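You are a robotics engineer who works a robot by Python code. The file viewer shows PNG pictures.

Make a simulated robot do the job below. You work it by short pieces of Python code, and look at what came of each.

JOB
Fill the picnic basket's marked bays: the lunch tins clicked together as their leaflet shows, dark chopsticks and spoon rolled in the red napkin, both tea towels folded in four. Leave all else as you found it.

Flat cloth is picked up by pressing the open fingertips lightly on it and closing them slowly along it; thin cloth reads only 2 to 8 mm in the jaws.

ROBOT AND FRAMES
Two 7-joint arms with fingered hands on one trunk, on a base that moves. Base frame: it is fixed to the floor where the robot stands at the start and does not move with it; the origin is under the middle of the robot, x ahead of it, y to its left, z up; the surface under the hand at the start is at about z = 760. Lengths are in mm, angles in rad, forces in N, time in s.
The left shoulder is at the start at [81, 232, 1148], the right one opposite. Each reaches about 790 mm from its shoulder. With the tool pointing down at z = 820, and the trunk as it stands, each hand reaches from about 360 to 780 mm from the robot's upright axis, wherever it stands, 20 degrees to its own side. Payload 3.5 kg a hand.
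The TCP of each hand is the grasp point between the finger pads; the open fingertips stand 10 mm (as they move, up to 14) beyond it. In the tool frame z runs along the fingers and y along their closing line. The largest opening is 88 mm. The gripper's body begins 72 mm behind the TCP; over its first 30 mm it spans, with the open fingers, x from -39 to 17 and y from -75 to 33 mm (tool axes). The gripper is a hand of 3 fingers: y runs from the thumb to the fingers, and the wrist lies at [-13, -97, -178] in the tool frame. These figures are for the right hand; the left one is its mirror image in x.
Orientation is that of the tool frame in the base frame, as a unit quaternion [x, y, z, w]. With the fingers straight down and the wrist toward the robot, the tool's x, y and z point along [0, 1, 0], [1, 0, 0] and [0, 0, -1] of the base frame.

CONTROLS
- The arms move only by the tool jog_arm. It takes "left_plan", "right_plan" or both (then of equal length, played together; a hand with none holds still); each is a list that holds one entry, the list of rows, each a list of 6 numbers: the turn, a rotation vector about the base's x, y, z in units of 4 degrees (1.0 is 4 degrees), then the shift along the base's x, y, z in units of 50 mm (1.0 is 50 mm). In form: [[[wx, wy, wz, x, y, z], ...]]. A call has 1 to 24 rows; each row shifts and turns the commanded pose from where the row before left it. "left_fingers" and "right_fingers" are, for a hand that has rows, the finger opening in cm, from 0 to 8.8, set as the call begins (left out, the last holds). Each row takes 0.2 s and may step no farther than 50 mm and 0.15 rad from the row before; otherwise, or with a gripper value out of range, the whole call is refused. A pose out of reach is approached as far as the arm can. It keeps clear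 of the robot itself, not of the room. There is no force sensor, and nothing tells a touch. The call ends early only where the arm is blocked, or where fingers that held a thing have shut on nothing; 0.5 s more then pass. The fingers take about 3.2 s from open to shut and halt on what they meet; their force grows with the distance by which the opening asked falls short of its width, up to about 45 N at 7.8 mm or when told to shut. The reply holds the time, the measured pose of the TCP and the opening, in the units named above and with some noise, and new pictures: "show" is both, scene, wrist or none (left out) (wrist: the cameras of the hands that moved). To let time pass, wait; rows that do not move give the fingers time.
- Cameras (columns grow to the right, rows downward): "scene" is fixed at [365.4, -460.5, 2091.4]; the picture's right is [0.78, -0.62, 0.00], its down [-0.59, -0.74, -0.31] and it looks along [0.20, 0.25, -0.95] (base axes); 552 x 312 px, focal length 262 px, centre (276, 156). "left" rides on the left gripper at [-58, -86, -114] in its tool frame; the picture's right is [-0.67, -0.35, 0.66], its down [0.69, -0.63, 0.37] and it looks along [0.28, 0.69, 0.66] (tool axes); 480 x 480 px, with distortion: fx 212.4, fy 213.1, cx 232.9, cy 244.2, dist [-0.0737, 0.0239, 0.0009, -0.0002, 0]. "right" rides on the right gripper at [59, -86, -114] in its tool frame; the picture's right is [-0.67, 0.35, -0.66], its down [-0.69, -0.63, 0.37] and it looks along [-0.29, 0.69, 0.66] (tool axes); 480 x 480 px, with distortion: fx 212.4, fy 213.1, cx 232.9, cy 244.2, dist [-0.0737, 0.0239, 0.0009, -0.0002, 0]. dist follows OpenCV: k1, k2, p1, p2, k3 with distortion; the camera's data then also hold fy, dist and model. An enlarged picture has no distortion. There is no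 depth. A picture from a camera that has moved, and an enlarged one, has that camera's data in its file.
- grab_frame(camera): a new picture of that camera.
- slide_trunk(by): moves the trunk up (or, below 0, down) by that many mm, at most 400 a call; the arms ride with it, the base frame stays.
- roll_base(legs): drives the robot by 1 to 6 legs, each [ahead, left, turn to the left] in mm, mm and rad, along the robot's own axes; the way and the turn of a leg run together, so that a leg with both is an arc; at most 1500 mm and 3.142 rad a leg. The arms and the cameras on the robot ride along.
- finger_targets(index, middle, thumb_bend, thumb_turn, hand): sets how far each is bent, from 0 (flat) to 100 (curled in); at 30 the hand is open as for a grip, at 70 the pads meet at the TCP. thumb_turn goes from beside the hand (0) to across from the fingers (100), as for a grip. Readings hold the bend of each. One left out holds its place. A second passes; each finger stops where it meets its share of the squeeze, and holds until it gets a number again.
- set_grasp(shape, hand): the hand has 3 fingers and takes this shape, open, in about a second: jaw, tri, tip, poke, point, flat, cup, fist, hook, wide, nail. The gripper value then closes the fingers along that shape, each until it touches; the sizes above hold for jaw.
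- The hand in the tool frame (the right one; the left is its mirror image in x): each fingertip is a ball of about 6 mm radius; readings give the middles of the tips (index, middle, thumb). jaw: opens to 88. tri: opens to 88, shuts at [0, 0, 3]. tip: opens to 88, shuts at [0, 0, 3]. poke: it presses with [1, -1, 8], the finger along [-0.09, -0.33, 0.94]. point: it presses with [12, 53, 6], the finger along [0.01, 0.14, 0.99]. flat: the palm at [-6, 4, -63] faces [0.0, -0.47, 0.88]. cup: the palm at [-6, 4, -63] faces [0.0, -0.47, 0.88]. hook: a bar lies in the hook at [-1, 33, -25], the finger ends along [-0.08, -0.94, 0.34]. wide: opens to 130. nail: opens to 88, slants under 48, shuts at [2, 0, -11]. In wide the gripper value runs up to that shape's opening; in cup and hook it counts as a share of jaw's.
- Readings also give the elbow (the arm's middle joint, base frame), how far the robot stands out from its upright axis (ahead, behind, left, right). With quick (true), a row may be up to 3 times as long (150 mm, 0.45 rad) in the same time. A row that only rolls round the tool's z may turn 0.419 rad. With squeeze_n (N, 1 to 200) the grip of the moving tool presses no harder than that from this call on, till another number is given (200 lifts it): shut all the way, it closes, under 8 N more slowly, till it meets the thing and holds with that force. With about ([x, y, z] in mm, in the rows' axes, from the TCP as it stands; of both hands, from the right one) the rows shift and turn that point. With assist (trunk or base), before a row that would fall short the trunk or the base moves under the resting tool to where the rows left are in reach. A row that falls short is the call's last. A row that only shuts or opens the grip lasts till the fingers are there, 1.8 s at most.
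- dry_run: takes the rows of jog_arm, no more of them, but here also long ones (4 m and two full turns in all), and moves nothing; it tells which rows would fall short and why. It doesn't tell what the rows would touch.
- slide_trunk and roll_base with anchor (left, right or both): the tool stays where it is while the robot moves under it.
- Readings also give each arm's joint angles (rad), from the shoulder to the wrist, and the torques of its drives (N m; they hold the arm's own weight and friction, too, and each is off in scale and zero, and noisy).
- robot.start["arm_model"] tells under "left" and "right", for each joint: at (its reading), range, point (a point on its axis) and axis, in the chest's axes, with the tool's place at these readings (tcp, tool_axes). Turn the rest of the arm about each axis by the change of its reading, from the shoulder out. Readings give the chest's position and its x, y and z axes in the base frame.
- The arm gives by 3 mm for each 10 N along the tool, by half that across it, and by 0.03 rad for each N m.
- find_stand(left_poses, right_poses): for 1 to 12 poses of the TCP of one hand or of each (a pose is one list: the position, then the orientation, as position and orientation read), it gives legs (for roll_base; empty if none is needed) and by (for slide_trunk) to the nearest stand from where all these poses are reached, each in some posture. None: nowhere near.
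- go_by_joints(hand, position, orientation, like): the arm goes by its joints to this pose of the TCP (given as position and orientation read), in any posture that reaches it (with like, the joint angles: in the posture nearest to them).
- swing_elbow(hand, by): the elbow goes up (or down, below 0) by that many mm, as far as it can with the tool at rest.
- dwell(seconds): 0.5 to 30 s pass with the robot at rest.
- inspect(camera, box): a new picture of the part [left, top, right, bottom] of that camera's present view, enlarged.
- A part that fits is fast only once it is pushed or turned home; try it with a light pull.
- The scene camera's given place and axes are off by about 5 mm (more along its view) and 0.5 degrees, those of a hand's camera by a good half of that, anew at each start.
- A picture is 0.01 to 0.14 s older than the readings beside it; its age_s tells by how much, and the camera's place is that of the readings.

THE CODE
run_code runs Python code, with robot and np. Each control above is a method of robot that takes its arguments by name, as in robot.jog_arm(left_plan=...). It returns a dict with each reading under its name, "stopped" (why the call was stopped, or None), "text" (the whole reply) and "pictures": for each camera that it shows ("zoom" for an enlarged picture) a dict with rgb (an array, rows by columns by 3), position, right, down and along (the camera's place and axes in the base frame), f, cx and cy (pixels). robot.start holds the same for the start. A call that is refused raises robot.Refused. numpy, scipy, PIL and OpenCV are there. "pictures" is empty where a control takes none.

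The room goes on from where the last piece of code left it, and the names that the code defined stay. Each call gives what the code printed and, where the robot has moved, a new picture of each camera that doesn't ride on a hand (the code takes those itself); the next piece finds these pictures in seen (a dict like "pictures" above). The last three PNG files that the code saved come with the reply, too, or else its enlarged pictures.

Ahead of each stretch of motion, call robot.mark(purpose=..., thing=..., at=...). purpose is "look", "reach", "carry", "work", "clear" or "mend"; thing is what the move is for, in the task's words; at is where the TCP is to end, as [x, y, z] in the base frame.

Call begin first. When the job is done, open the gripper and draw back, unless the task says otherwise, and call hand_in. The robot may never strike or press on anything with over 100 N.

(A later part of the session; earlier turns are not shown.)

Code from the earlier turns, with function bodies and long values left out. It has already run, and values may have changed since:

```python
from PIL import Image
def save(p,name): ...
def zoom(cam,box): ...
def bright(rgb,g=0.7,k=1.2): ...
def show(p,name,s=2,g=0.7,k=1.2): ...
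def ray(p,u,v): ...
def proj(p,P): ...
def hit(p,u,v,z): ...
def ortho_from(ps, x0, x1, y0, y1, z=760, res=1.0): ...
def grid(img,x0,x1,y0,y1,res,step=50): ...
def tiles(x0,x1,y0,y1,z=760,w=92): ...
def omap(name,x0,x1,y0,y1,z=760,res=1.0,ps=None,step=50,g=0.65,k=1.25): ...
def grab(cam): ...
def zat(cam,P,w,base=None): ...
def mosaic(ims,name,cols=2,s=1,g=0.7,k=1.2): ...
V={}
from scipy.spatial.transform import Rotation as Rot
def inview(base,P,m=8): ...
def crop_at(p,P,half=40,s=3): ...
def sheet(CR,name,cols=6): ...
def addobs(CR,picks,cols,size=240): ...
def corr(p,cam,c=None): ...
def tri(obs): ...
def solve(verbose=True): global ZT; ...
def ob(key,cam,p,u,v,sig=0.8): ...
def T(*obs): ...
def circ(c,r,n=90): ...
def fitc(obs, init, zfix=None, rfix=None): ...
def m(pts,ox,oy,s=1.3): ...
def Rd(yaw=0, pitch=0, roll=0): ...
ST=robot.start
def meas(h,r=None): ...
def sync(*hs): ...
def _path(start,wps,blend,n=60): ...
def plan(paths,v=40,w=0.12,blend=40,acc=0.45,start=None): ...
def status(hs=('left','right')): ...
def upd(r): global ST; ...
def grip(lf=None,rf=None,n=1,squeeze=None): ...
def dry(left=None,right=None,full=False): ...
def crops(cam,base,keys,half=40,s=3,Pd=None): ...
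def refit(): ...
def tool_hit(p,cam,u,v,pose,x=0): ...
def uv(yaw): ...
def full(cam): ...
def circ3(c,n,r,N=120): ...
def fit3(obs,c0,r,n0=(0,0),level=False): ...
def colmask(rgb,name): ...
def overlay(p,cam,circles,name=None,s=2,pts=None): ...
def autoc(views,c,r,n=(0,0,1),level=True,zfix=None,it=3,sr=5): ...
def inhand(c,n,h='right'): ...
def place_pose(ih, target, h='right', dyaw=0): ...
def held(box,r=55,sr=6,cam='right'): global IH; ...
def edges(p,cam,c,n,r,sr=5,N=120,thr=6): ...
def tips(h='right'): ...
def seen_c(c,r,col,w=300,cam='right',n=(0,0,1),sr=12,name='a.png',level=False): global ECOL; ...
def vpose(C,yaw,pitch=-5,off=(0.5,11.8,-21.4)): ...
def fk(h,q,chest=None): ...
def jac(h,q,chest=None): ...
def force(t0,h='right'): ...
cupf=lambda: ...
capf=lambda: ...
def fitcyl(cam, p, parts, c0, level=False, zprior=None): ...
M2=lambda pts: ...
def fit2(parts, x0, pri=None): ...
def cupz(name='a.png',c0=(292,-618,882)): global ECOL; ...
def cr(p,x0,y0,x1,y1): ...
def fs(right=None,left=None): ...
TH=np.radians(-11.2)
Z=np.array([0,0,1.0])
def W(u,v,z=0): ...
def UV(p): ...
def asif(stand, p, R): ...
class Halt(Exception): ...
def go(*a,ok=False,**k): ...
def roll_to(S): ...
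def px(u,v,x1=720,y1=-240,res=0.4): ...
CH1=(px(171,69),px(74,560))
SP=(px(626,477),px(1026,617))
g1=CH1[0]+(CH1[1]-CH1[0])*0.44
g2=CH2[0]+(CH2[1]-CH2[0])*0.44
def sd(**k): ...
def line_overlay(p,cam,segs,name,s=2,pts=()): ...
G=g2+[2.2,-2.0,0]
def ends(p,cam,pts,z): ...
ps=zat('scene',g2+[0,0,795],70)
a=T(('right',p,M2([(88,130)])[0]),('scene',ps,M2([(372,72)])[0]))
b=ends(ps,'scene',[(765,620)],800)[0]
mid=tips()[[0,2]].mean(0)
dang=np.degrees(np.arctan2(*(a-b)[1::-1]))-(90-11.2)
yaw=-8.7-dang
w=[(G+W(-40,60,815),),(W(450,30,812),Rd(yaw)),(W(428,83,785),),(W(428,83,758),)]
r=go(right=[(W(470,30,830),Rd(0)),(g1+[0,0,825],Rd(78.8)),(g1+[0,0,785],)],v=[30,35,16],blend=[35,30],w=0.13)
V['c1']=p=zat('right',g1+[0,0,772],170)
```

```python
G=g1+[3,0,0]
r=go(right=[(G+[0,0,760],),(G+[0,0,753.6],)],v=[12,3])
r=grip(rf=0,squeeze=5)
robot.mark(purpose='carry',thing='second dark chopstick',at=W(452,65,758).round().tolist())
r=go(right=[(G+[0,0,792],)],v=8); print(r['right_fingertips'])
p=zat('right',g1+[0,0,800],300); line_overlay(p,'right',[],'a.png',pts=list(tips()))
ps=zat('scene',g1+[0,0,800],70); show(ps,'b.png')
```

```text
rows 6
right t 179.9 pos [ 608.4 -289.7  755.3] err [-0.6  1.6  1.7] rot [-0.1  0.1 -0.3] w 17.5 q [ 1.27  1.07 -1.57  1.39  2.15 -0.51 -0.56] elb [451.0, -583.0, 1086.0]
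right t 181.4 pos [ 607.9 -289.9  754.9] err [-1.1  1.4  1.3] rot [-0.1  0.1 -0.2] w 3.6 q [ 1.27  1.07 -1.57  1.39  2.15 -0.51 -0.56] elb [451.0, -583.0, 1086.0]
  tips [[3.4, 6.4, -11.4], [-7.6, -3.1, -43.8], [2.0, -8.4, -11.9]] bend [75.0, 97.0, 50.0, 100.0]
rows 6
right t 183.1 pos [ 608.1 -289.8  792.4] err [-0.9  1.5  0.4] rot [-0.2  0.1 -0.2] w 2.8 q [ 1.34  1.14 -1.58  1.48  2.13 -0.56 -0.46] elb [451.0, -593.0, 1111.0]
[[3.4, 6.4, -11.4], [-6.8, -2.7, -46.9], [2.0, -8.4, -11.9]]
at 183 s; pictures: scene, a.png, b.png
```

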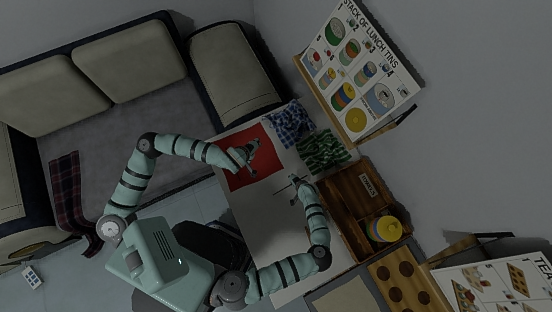

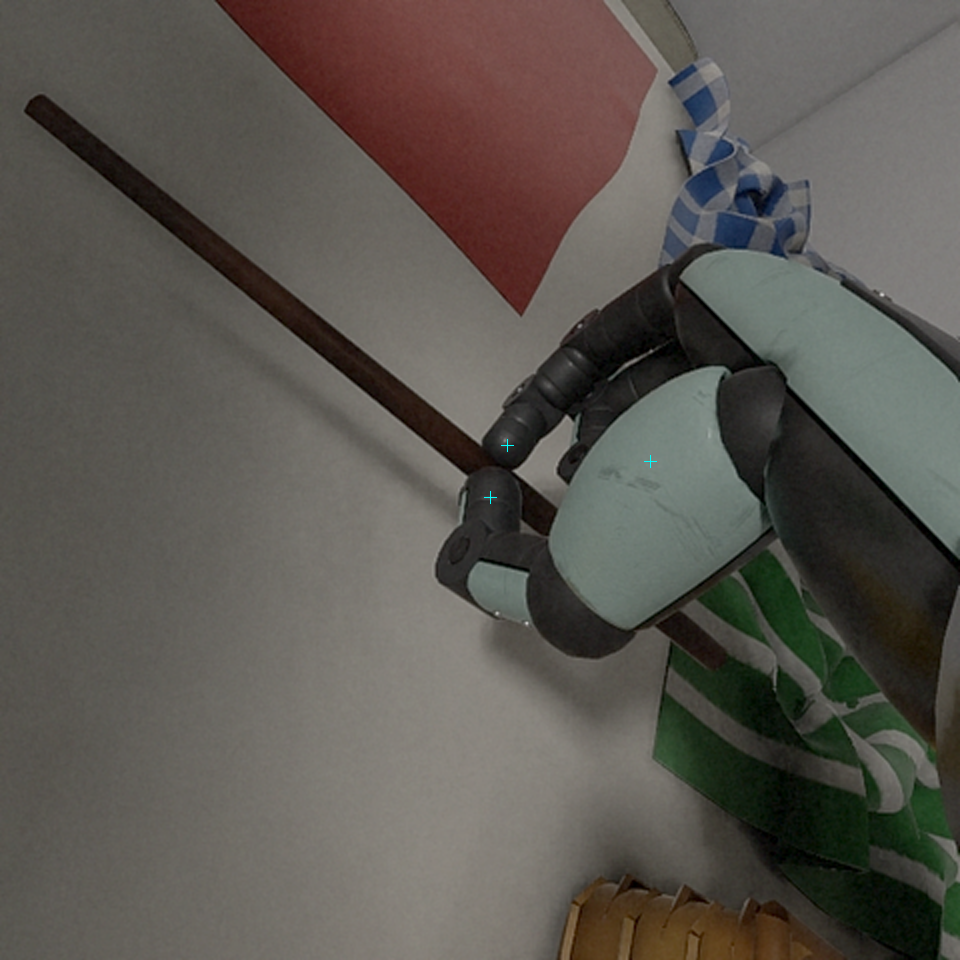

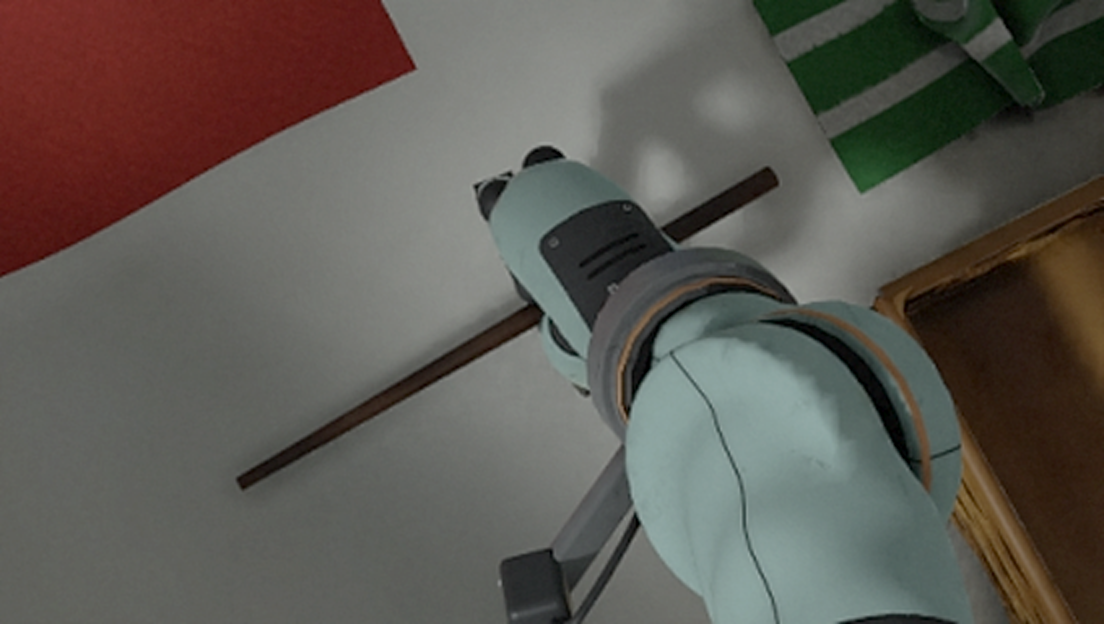

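```python
a=T(('right',p,M2([(35,103)])[0]),('scene',ps,M2([(241,484)])[0])); b=T(('right',p,M2([(718,660)])[0]),('scene',ps,M2([(774,175)])[0])); print(a,b)
pm,Rm=meas('right'); dirn=np.degrees(np.arctan2(*(a-b)[1::-1])); cen=Rm.inv().apply((a+b)/2-pm); print(dirn,cen)
yaw=78.8+(78.8-dirn%360); Rp=Rd(yaw,-20); tgt=W(450,77,766.5)-Rp.apply(cen)-[-1,1.3,0]; print(yaw,tgt,UV(tgt))
w=[(G+W(-30,40,822),Rd(62)),(tgt+W(10,-40,55),Rp),(tgt+[0,0,25],),(tgt,)]
s=sd(right=w); print(s)
if s.startswith('every'):
    r=go(right=w,v=[25,40,20,8],blend=[35,40,15],acc=0.25,w=0.12); print(r['right_fingertips'],tips())
    p=zat('right',W(440,75,765),300); line_overlay(p,'right',[(W(450,-25,765),W(450,175,765)),(W(428,-25,765),W(428,175,765))],'a.png',pts=list(tips()))
```

```text
[ 495.  -276.7  800.8] [ 692.3 -302.8  802.6]
172.4643322444385 [14.19135339 -2.83706051 -9.26561259]
-14.864332244438515 [453.25911382 -26.75931359 756.82284038] [449.8  61.8]
every row is in reach
rows 22
right t 188.2 pos [452.5 -24.  759.7] err [-0.8  2.8  2.9] rot [-0.1 -0.1  0.2] w 2.0 q [ 1.54  0.09 -1.53  0.88  1.68 -1.58  2.36] elb [383.0, -299.0, 1056.0]
[[4.3, 4.4, -10.9], [-7.2, -2.0, -47.6], [1.9, -10.1, -11.0]] [[461.2 -21.8 768.5]
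 [464.5 -34.5 805.2]
 [447.4 -20.7 773.5]]
at 188 s; pictures: scene, a.png
```

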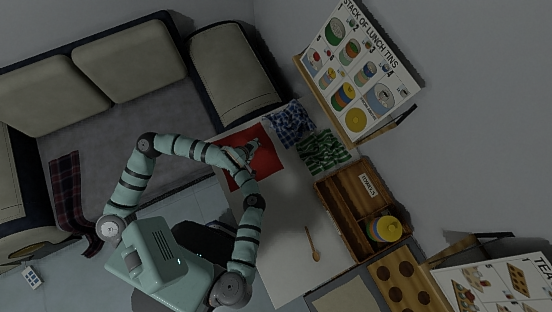

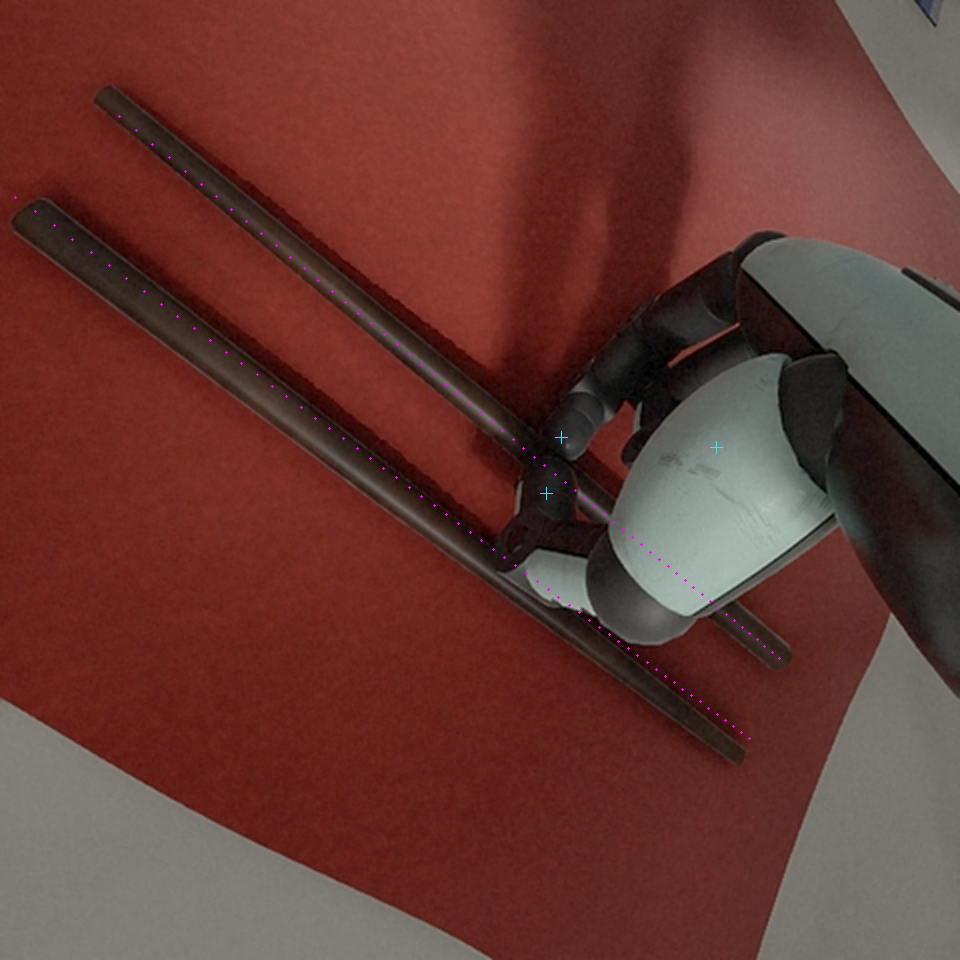

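```python
robot.mark(purpose='clear',thing='second dark chopstick',at=(tgt+[0,0,40]).round().tolist())
r=go(right=[(tgt+[0,0,7],),(tgt+[0,0,28],)],rf=22,v=[2.2,14],quiet=True)
g3=SP[0]+(SP[1]-SP[0])*0.54; ys=-109.3+90
robot.mark(purpose='reach',thing='spoon',at=(g3+[0,0,756]).round().tolist())
r=go(right=[(W(470,10,825),Rd(-15,-10)),(g3+[0,0,825],Rd(ys)),(g3+[0,0,785],)],v=[30,44,16],blend=[35,30])
V['c3']=p=zat('right',g3+[0,0,772],200); line_overlay(p,'right',[(SP[0]+763*Z,SP[1]+766*Z)],'a.png',pts=list(tips())+[g3+765*Z]); print(tips())
def tmap(name,u0,u1,v0,v1,z=761,res=0.6,step=50,cam='scene',ps=None,g=0.65,k=1.25,ret=False):
    # table-aligned map: up = +u, left = +v
    cs_=np.array([W(u,v) for u in (u0,u1) for v in (v0,v1)])
    if ps is None: ps=[corr(p,'scene') for p in tiles(cs_[:,0].min(),cs_[:,0].max(),cs_[:,1].min(),cs_[:,1].max(),z)]
    A=Rot.from_euler('z',-TH); qs=[]
    for p in ps:
        q=dict(p)
        for kk in ('position','right','down','along'): q[kk]=A.apply(p[kk])
        qs.append(q)
    im=ortho_from(qs,u0,u1,v0,v1,z,res); out=grid(bright(im,g,k),u0,u1,v0,v1,res,step)
    if name: Image.fromarray(out).save(name)
    return (im,out) if ret else ps
_=tmap('b.png',310,720,-120,290,z=763,res=0.5)
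```

```text
rows 18
right t 195.2 pos [ 497.9 -576.2  784.9] err [-1.1  0.6 -0.1] rot [-0.1  0.2  0.1] w 24.2 q [ 1.23  1.77 -1.94  2.29  0.65 -1.22  2.58] elb [345.0, -734.0, 1184.0]
[[ 513.7 -579.8  796. ]
 [ 493.4 -581.4  824.7]
 [ 481.  -568.8  796.3]]
at 195 s; pictures: scene, a.png, b.png
```

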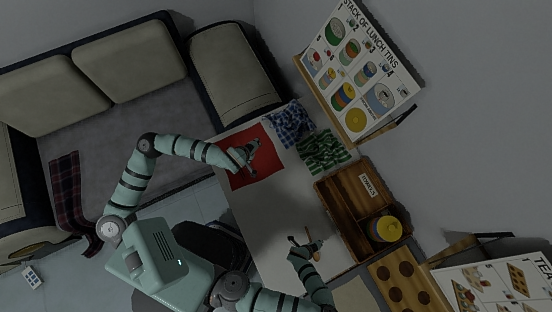

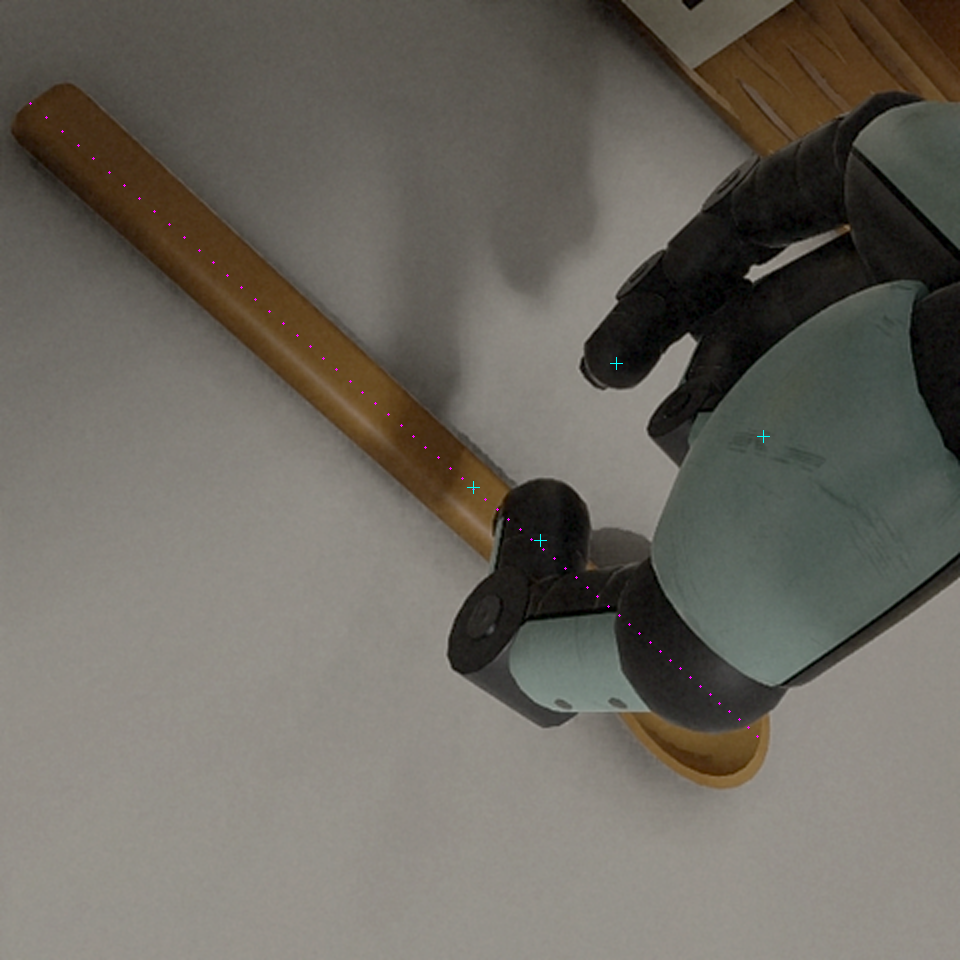

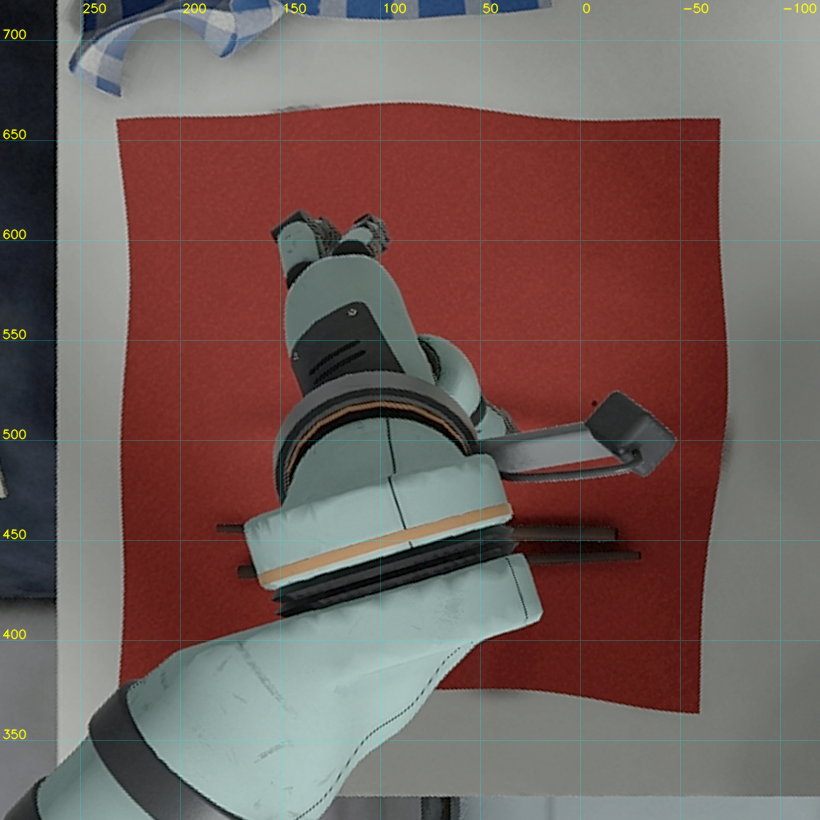

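```python
G=g3+[0,-1.5,0]
r=go(right=[(G+[0,0,761],),(G+[0,0,754],)],v=[12,3])
r=grip(rf=0,squeeze=6)
robot.mark(purpose='carry',thing='spoon',at=W(446,72,765).round().tolist())
r=go(right=[(G+[0,0,792],)],v=8); print(r['right_fingertips'])
p=zat('right',g3+[0,0,800],300); line_overlay(p,'right',[],'a.png',pts=list(tips()))
ps=zat('scene',g3+[0,0,800],70); show(ps,'b.png')
```

```text
rows 6
right t 196.9 pos [ 498.  -577.8  754.9] err [-1.   0.5  0.9] rot [-0.1  0.1  0.1] w 24.2 q [ 1.2   1.67 -2.    2.22  0.56 -1.2   2.67] elb [362.0, -723.0, 1167.0]
right t 197.6 pos [ 497.9 -577.9  754.1] err [-1.1  0.4  0.1] rot [-0.1  0.2  0.1] w 16.0 q [ 1.2   1.67 -2.    2.22  0.56 -1.2   2.67] elb [362.0, -723.0, 1167.0]
  tips [[1.9, 11.6, -12.2], [-8.0, -3.0, -46.5], [1.0, -11.6, -13.6]] bend [73.0, 98.0, 50.0, 100.0]
rows 6
right t 199.1 pos [ 498.3 -577.1  792.2] err [-0.7  1.2  0.2] rot [-0.1  0.1  0.1] w 9.0 q [ 1.26  1.78 -1.96  2.3   0.66 -1.21  2.56] elb [341.0, -736.0, 1189.0]
[[2.5, 10.8, -11.0], [-6.3, -1.7, -48.1], [1.8, -10.4, -11.9]]
at 199 s; pictures: scene, a.png, b.png
```

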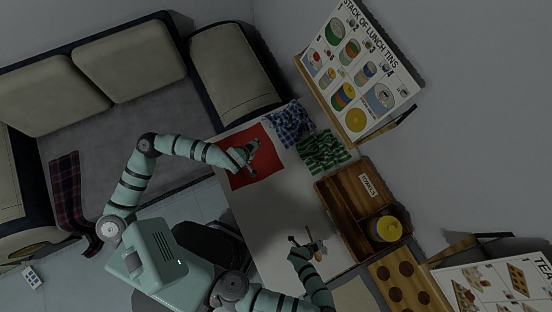

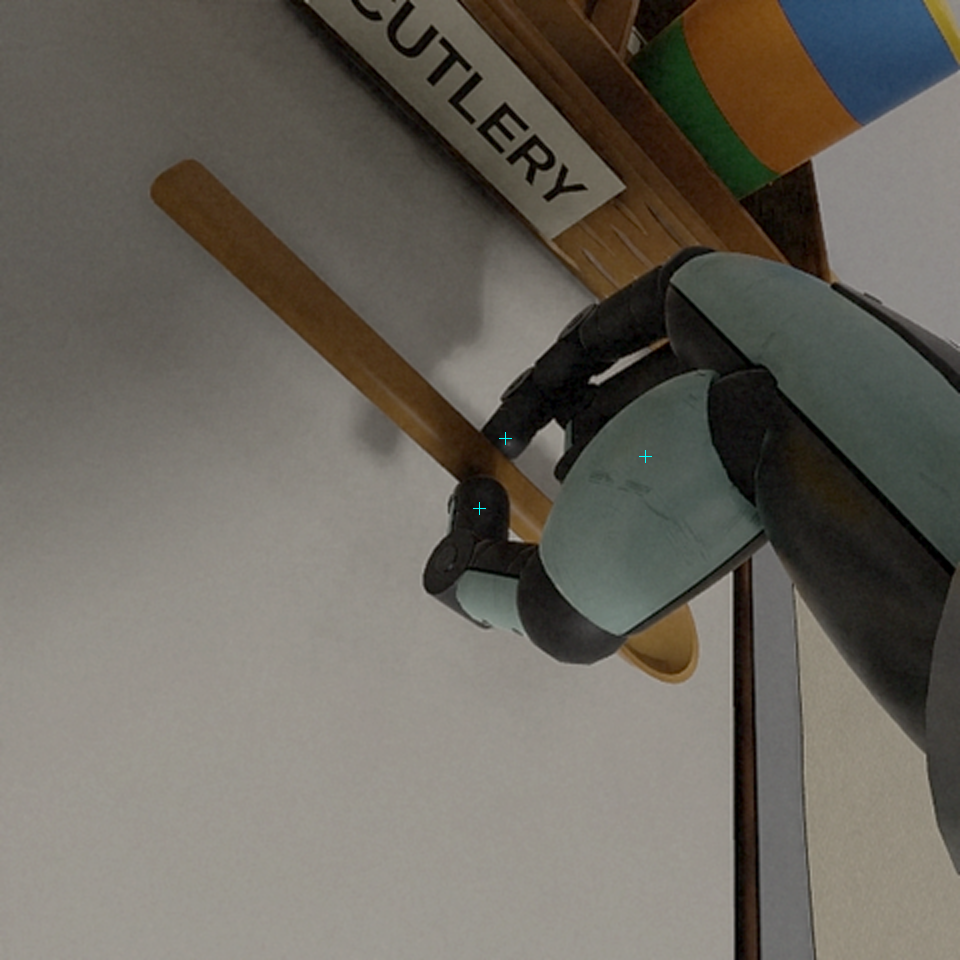

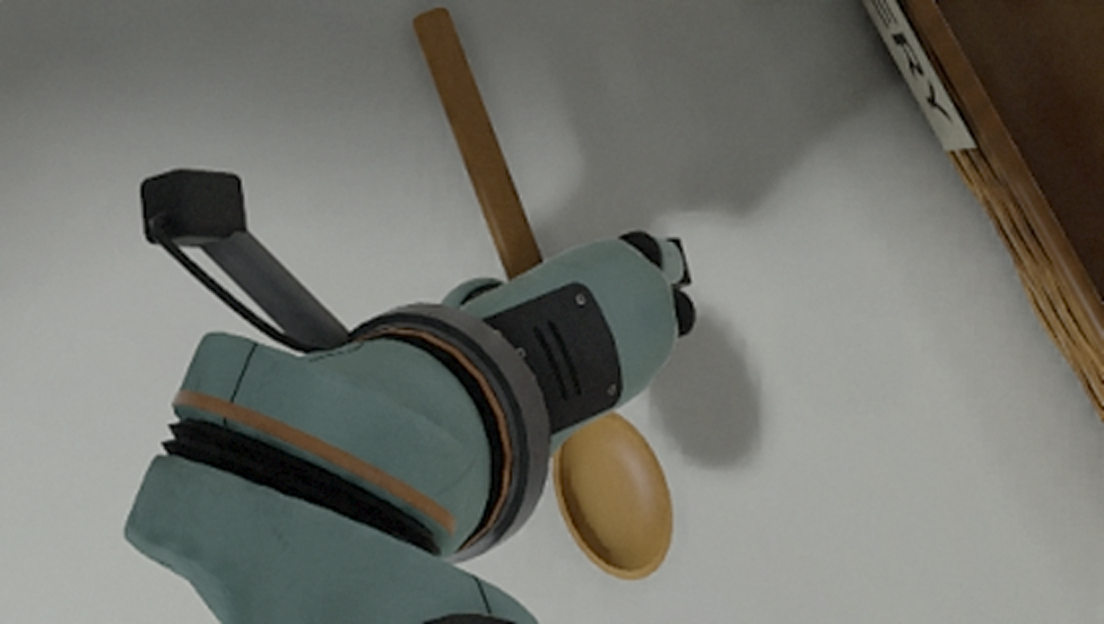

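```python
a=T(('right',p,M2([(172,175)])[0]),('scene',ps,M2([(432,12)])[0])); b=T(('right',p,M2([(688,678)])[0]),('scene',ps,M2([(640,578)])[0])); print(a,b)
pm,Rm=meas('right'); dirn=np.degrees(np.arctan2(*(a-b)[1::-1])); cen=Rm.inv().apply((a+b)/2-pm); print(dirn,cen)
yaw=ys+(78.8-1-dirn); Rp=Rd(yaw); tgt=W(446,80,0)-Rp.apply(cen)-[-1,1.3,0]; tgt[2]=763.5; print(yaw,tgt,UV(tgt))
w=[(G+W(-30,60,818),),(tgt+W(10,-40,50),Rp),(tgt+[0,0,25],),(tgt,)]
s=sd(right=w); print(s)
if s.startswith('every'):
    r=go(right=w,v=[25,42,20,8],blend=[35,50,15],acc=0.25); print(r['right_fingertips'],tips())
    p=zat('right',W(440,75,765),280); line_overlay(p,'right',[],'a.png',pts=list(tips()))
```

```text
[ 529.9 -490.4  800.4] [ 472.2 -651.   800.6]
70.23776827373796 [ 6.9349986   0.48050821 -8.31188343]
-11.737768273737956 [452.16348138 -16.14433744 763.5       ] [446.7  72. ]
every row is in reach
rows 22
right t 204.7 pos [450.8 -14.9 763.8] err [-1.4  1.2  0.3] rot [ 0.  0. -0.] w 8.5 q [ 1.36 -0.05 -1.27  0.9   1.15 -1.94  2.54] elb [346.0, -290.0, 1009.0]
[[2.5, 10.8, -11.0], [-6.3, -1.7, -48.1], [3.1, -10.4, -12.4]] [[461.9 -14.7 774.8]
 [447.9 -20.7 811.9]
 [441.3  -9.7 776.2]]
at 205 s; pictures: scene, a.png
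```

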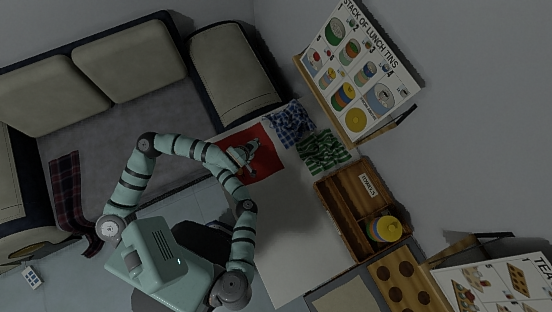

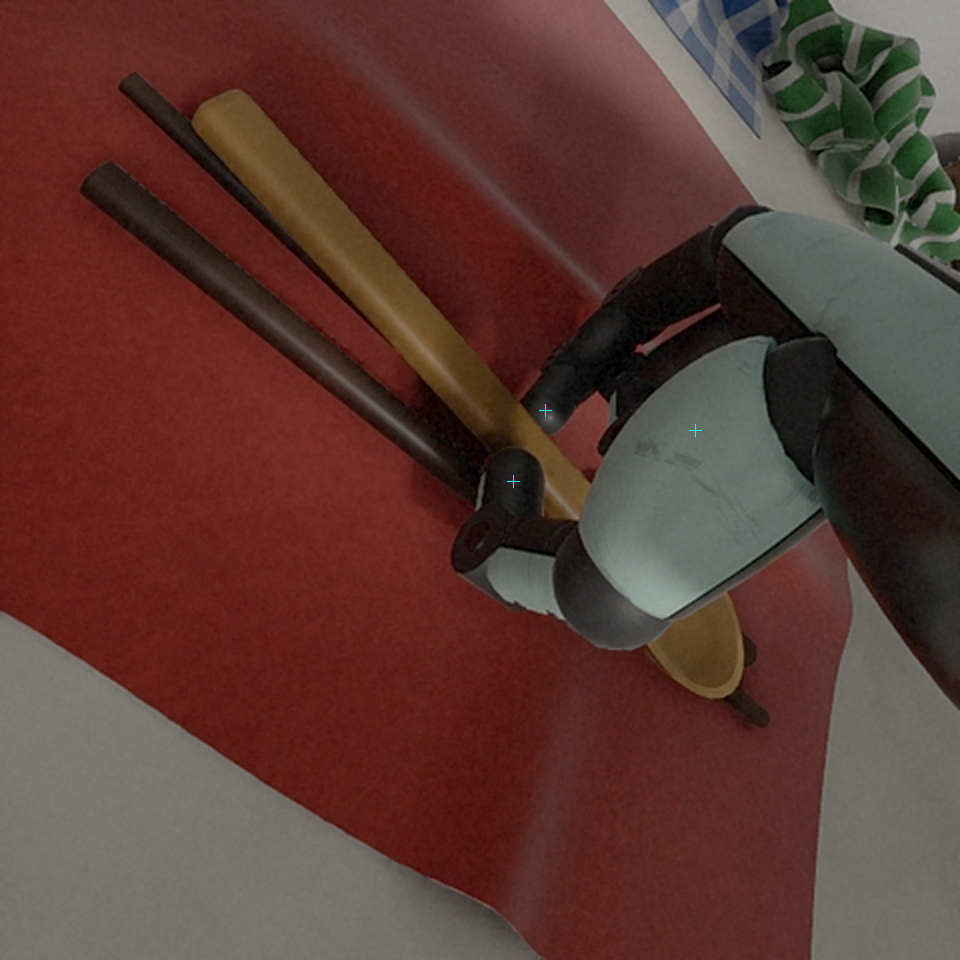

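```python
robot.mark(purpose='clear',thing='spoon',at=W(450,-120,870).round().tolist())
r=go(right=[(tgt+[0,0,1],),(tgt+[0,0,40],)],rf=26,pre=2,v=[2,14],quiet=True)
S2=np.r_[W(-15,0)[:2],TH]
x,y,h=ST['robot x, y, heading']
def from_stand(S,p,R):
    # pose now that will be (p,R) once the base has ridden to S
    return asif(S,p,R)
wp=asif(S2,W(400,-50,880),Rd(-11)); print(wp[0],UV(wp[0]))
r=go(right=[(tgt+W(-5,-40,90),),wp],v=35)
robot.mark(purpose='reach',thing='red napkin',at=W(392,-35,770).round().tolist())
r=upd(robot.set_grasp(shape='jaw',hand='right'))
r=roll_to(S2)
_=tmap('a.png',310,720,-120,290,z=763,res=0.5)
show(grab('left'),'b.png'); show(grab('right'),'c.png')
```

```text
[ 389.03963157 -182.98668595  880.        ] [ 417.2 -103.9]
rows 9
right t 210.3 pos [ 388.2 -182.5  879.8] err [-0.8  0.5 -0.2] rot [-0.3 -0.2  0.2] w 25.8 q [ 1.27  0.7  -1.23  2.26  1.4  -2.21  2.46] elb [453.0, -480.0, 1043.0]
base [-13.7, -2.5, -0.2] [-13.   -5.1] wanted [-14.714   2.914  -0.195]
left t 213.9 pos [ 506.2 -165.3 1079. ] err [0. 0. 0.] rot [0. 0. 0.] w 87.6 q [ 2.04  0.54 -1.37  1.51  1.83 -1.77  1.98] elb [390.0, 153.0, 1251.0]
right t 213.9 pos [ 383.4 -132.7  879.6] err [0. 0. 0.] rot [0. 0. 0.] w 81.8 q [ 1.27  0.7  -1.23  2.26  1.4  -2.21  2.46] elb [256.0, -410.0, 1043.0]
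at 216 s; pictures: scene, a.png, b.png, c.png
```

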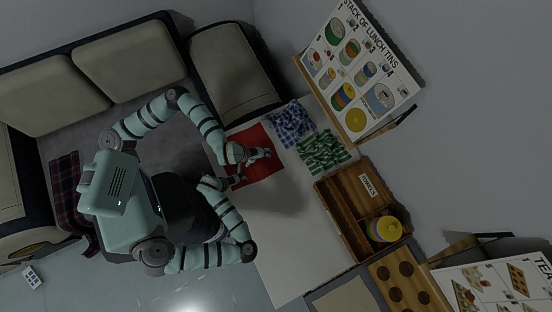

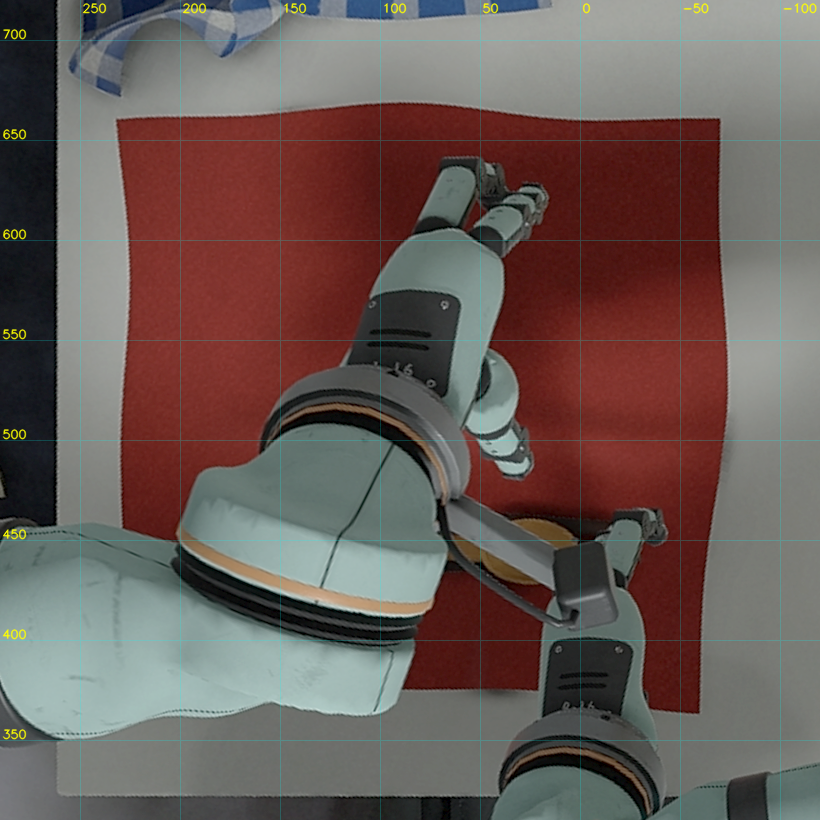

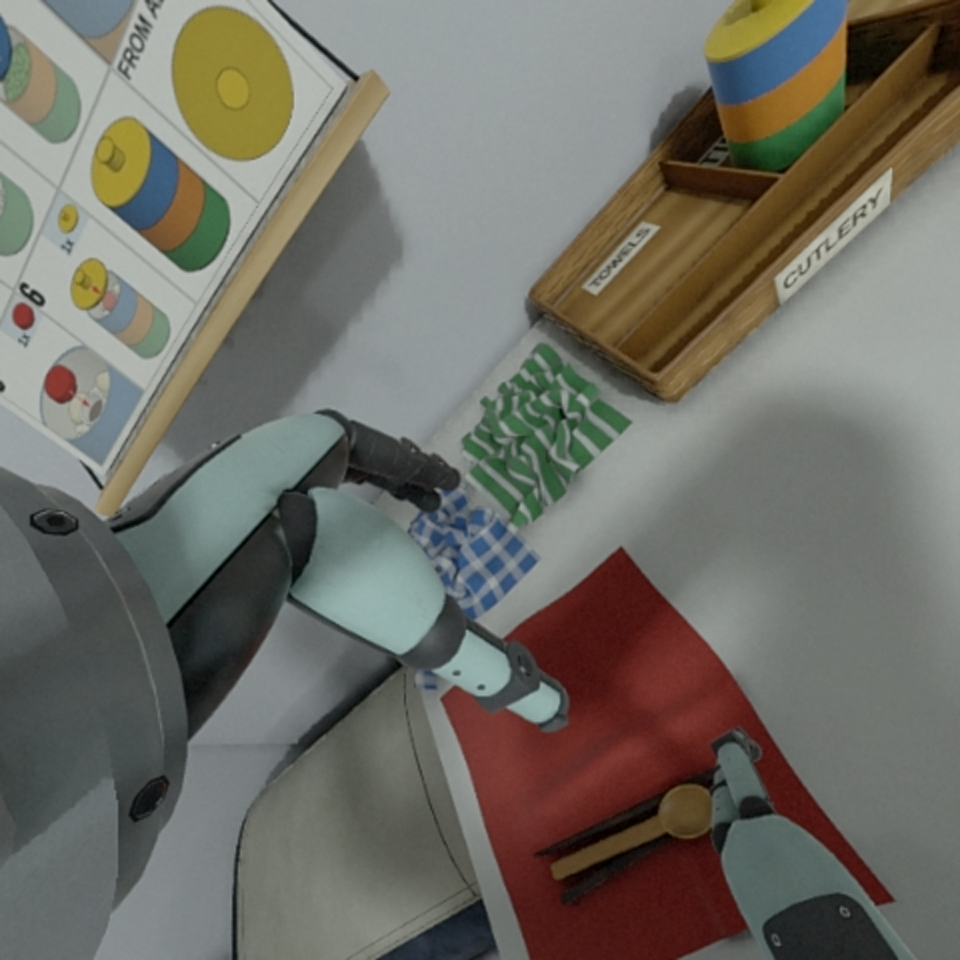

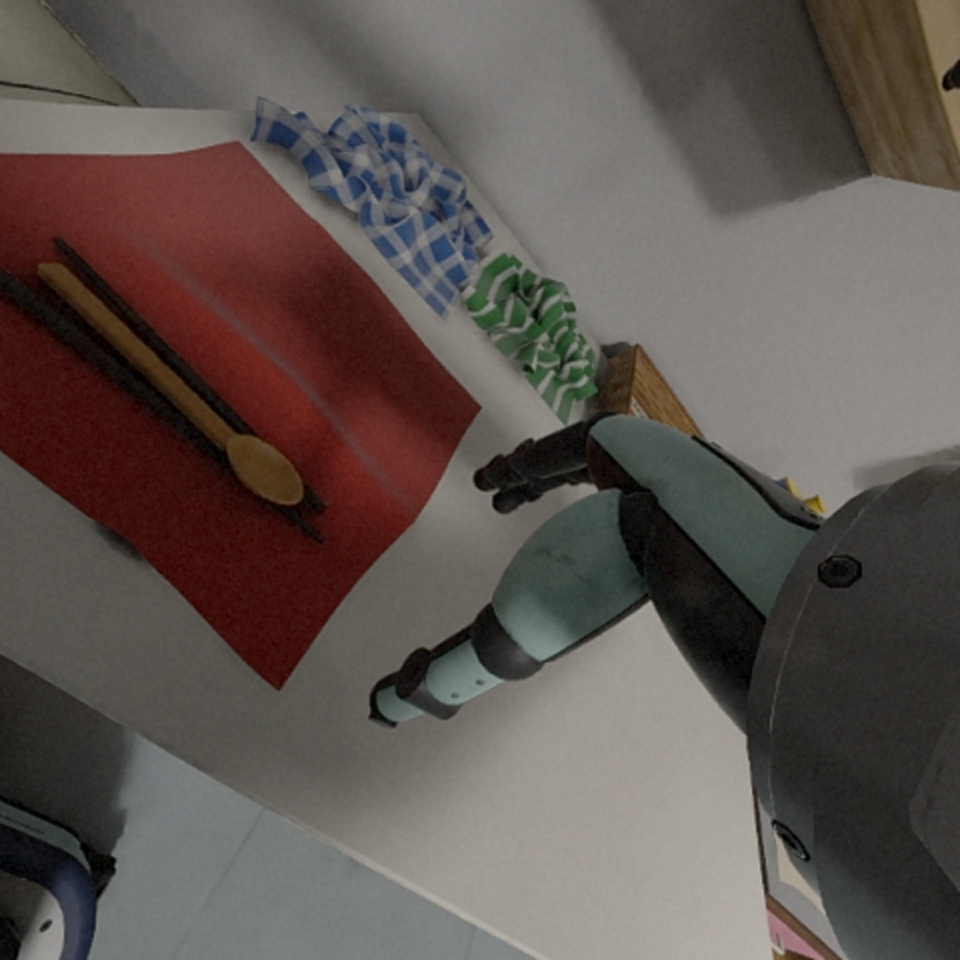

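```python
YT=-11.2
def Rt(yaw=0,pitch=0,roll=0): return Rd(YT+yaw,pitch,roll)
VL,VR=195,-25
print('R',sd(right=[(W(392,VR,800),Rt(0,2)),(W(392,VR,768),),(W(440,VR,830),Rt(0,-20)),(W(520,VR,785),Rt(0,-40)),(W(520,VR,860),Rt(0,-20))]))
print('L',sd(left=[(W(450,150,1000),Rt(0,2)),(W(392,VL,800),Rt(0,2)),(W(392,VL,768),),(W(440,VL,830),Rt(0,-20)),(W(520,VL,785),Rt(0,-40)),(W(520,VL,860),Rt(0,-20))]))
print('L15',sd(left=[(W(450,150,1000),Rt(-15,2)),(W(392,VL,800),Rt(-15,2)),(W(392,VL,768),),(W(440,VL,830),Rt(-15,-20)),(W(520,VL,785),Rt(-15,-40)),(W(520,VL,860),Rt(0,-20))]))
```

```text
R right hand would fall short: row 5 (row 5: the arm would meet the other arm; short by 25.0 mm and 0.122 rad; the last pose is in reach with the trunk moved by 50.0 mm)
L every row is in reach
L15 every row is in reach
at 219 s; pictures: scene
```

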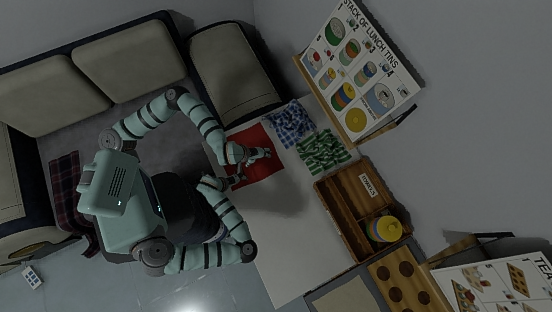

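```python
robot.mark(purpose='reach',thing='red napkin',at=W(392,VL,770).round().tolist())
r=go(left=[(W(455,150,1010),Rt(0,2)),(W(392,VL,860),),(W(392,VL,795),)],right=[(W(398,-45,860),Rt(0,2)),(W(392,VR,820),),(W(392,VR,795),)],lf=24,rf=24,v=[40,40,20],blend=[80,30],post=1)
print(tips('left'),tips('right'))
def hand_map(h,name,u0,u1,v0,v1,z=761,res=0.4):
    b=grab(h); qs=[corr(zoom(h,[x,y,x+260,y+260]),h) for x in (0,220) for y in (0,220)]
    return tmap(name,u0,u1,v0,v1,z,res,ps=qs,step=25)
_=hand_map('left','a.png',330,520,60,280); _=hand_map('right','b.png',330,520,-100,120)
_=tmap('c.png',310,720,-120,290,z=763,res=0.5)
```

```text
rows 16
left t 222.9 pos [421.3 114.8 796.4] err [-1.1 -0.3  1.4] rot [ 0.1 -0.   0. ] w 23.7 q [ 1.18  1.22 -1.61  2.38  0.72 -1.51  2.24] elb [340.0, 407.0, 1093.0]
right t 222.9 pos [ 379.1 -101.4  794.8] err [-0.6 -0.7 -0.2] rot [ 0.1 -0.2  0.1] w 23.0 q [ 1.13  0.55 -1.38  2.11  1.04 -2.09  2.42] elb [245.0, -380.0, 984.0]
[[438.1 105.6 792.7]
 [439.4 120.3 793.7]
 [403.3 118.1 793.7]] [[ 398.6 -100.5  791.1]
 [ 395.4 -113.9  791.2]
 [ 361.3  -97.5  790.7]]
at 223 s; pictures: scene, a.png, b.png, c.png
```

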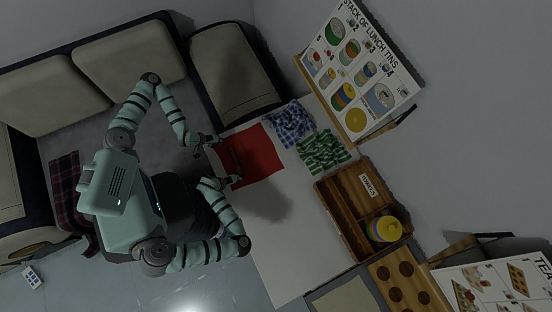

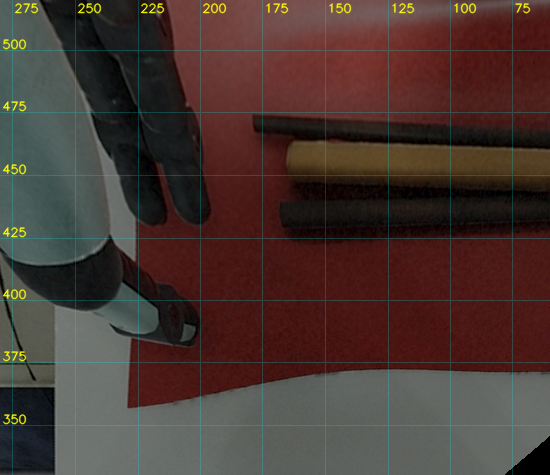

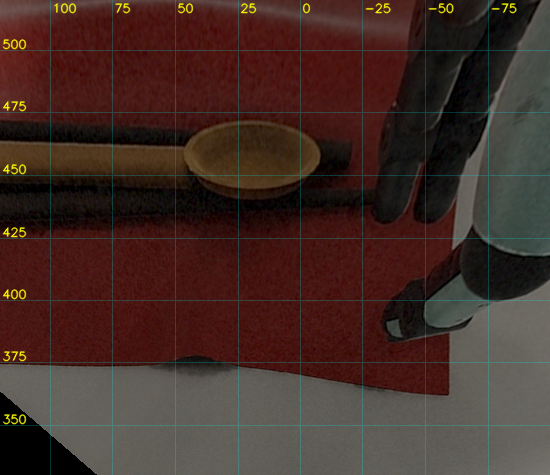

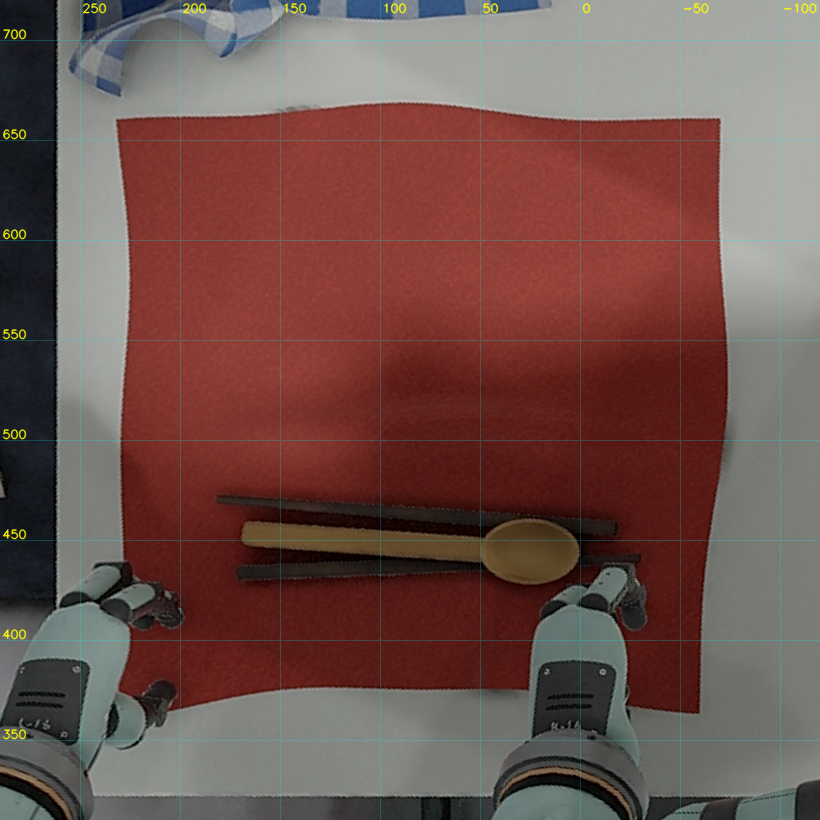

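```python
gl=W(389,VL); gr=W(392,VR)
r=go(left=[(gl+773*Z,),(gl+767.5*Z,)],right=[(gr+774*Z,),(gr+768.5*Z,)],v=[10,2.5],blend=0)
print(tips('left'),tips('right'))
def both(name,w=110,dz=0,s=1.3):
    ims=[zat(h,meas(h)[0]+[0,0,dz],w) for h in ('left','right')]; mosaic(ims,name,s=s); return ims
_=both('a.png',dz=-5)
```

```text
rows 5
left t 224.4 pos [418.  115.8 770.8] err [-1.5  0.1  3.3] rot [0.1 0.1 0. ] w 24.2 q [ 1.12  1.18 -1.63  2.33  0.64 -1.48  2.24] elb [338.0, 405.0, 1074.0]
right t 224.4 pos [ 378.8 -101.5  770.7] err [-0.9 -0.8  2.2] rot [ 0.2 -0.1  0.1] w 23.1 q [ 1.09  0.54 -1.42  2.05  0.95 -2.    2.39] elb [239.0, -379.0, 974.0]
[[434.8 106.6 767.1]
 [436.1 121.3 768.1]
 [400.  119.1 768.1]] [[ 398.3 -100.6  767. ]
 [ 395.  -114.   767. ]
 [ 361.2  -98.3  768.1]]
at 224 s; pictures: scene, a.png
```

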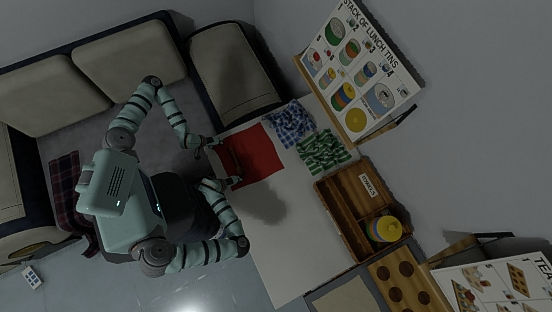

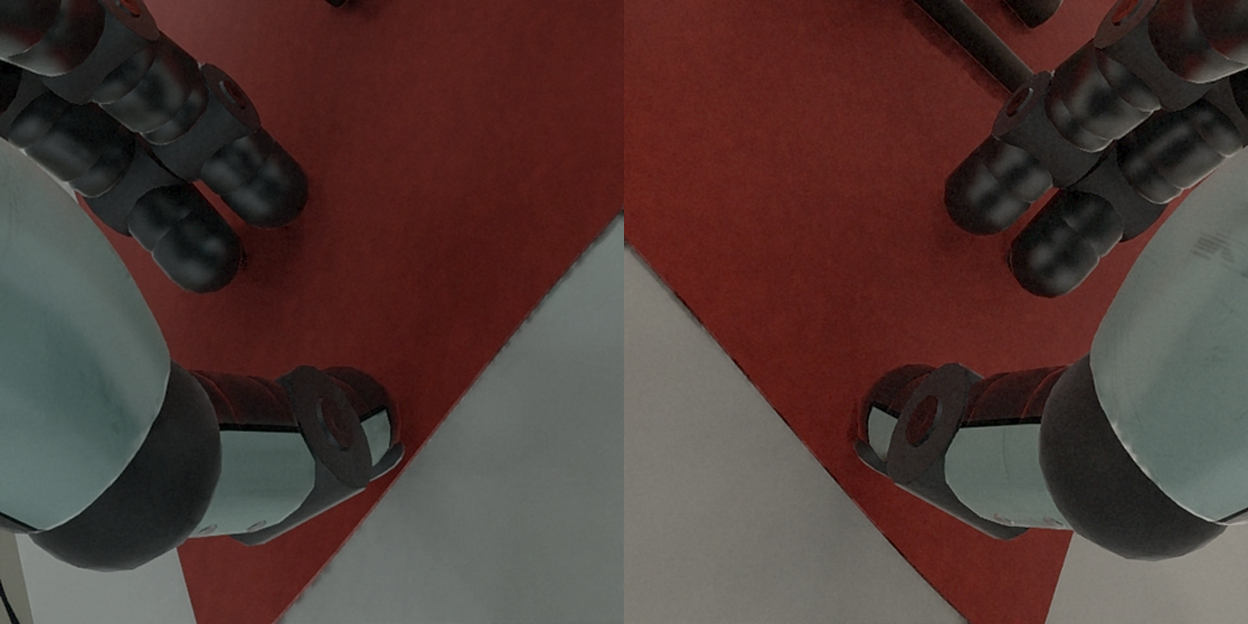

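```python
robot.mark(purpose='work',thing='red napkin',at=W(520,VR,785).round().tolist())
r=go(left=[(gl+W(9,0,768.2),)],right=[(gr+W(9,0,769.3),)],lf=0,rf=0,squeeze=10,v=2,pre=1,post=2)
print(ST['left_fingertips'],ST['right_fingertips'])
_=both('a.png',dz=-5)
```

```text
rows 8
left t 226.9 pos [427.1 113.6 770.3] err [-1.2 -0.4  2.1] rot [ 0.  -0.1  0. ] w 0.0 q [ 1.13  1.18 -1.62  2.3   0.65 -1.46  2.22] elb [340.0, 402.0, 1075.0]
right t 226.9 pos [ 387.3 -102.9  770.8] err [-1.2 -0.5  1.5] rot [ 0.2 -0.1  0.1] w 0.0 q [ 1.12  0.54 -1.43  2.03  0.95 -1.97  2.37] elb [243.0, -379.0, 981.0]
[[-4.8, 1.0, 3.6], [9.3, -3.3, 2.7], [0.4, 1.6, 1.6]] [[2.1, 2.2, 2.5], [-8.9, -2.4, 2.8], [-2.4, -4.0, 3.4]]
at 227 s; pictures: scene, a.png
```

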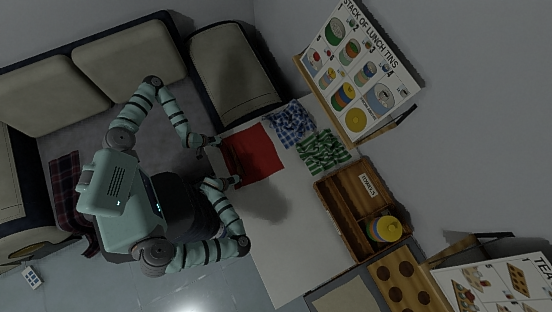

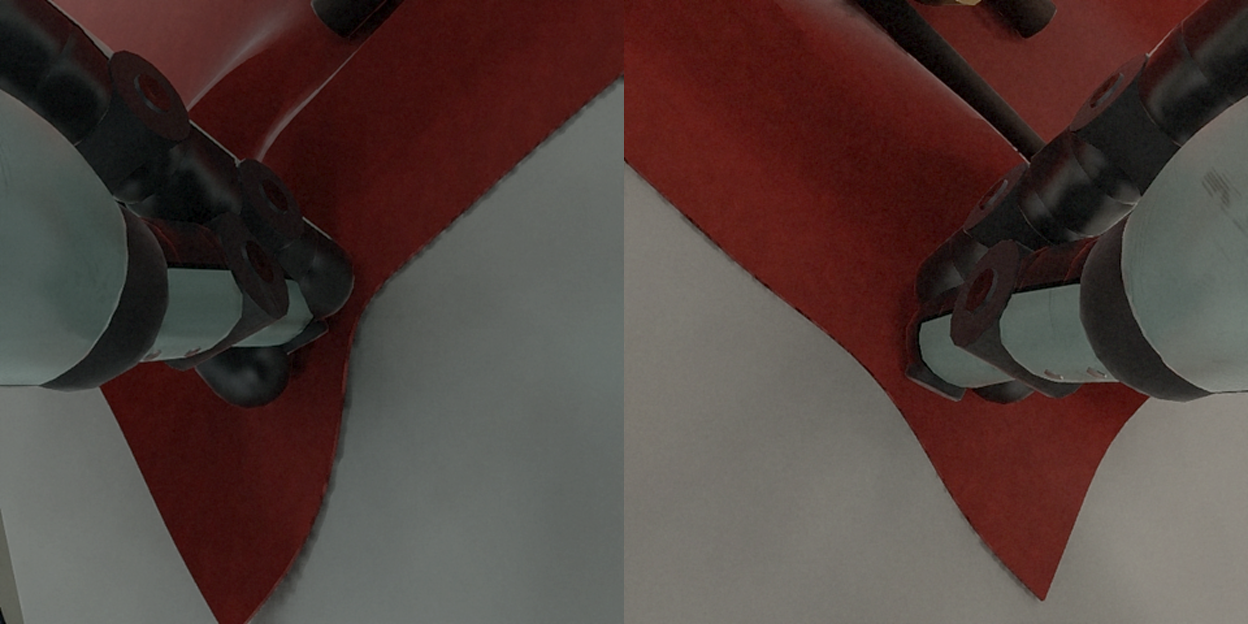

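```python
_=both('b.png',w=240,dz=-5)
r=go(left=[(gl+W(14,0,788),)],right=[(gr+W(14,0,789),)],v=7,ok=True)
print(ST['left_fingertips'],ST['right_fingertips'])
_=both('a.png',w=240,dz=-5)
```

```text
rows 4
left t 228.9 pos [431.7 112.9 788.9] err [-1.5 -0.1  0.9] rot [ 0.1 -0.   0. ] w 0.0 q [ 1.17  1.2  -1.6   2.33  0.71 -1.47  2.2 ] elb [340.0, 405.0, 1087.0]
right t 228.9 pos [ 393.1 -104.3  789.5] err [-0.3 -0.9  0.5] rot [ 0.1 -0.2  0.1] w 0.0 q [ 1.14  0.56 -1.39  2.06  1.01 -2.01  2.37] elb [247.0, -381.0, 989.0]
[[-6.7, 1.1, 2.5], [8.9, -2.1, 1.0], [0.9, -1.0, 0.1]] [[4.7, 3.0, 4.4], [-8.9, 1.6, 3.3], [-1.1, -6.0, 3.0]]
at 230 s; pictures: scene, b.png, a.png
```

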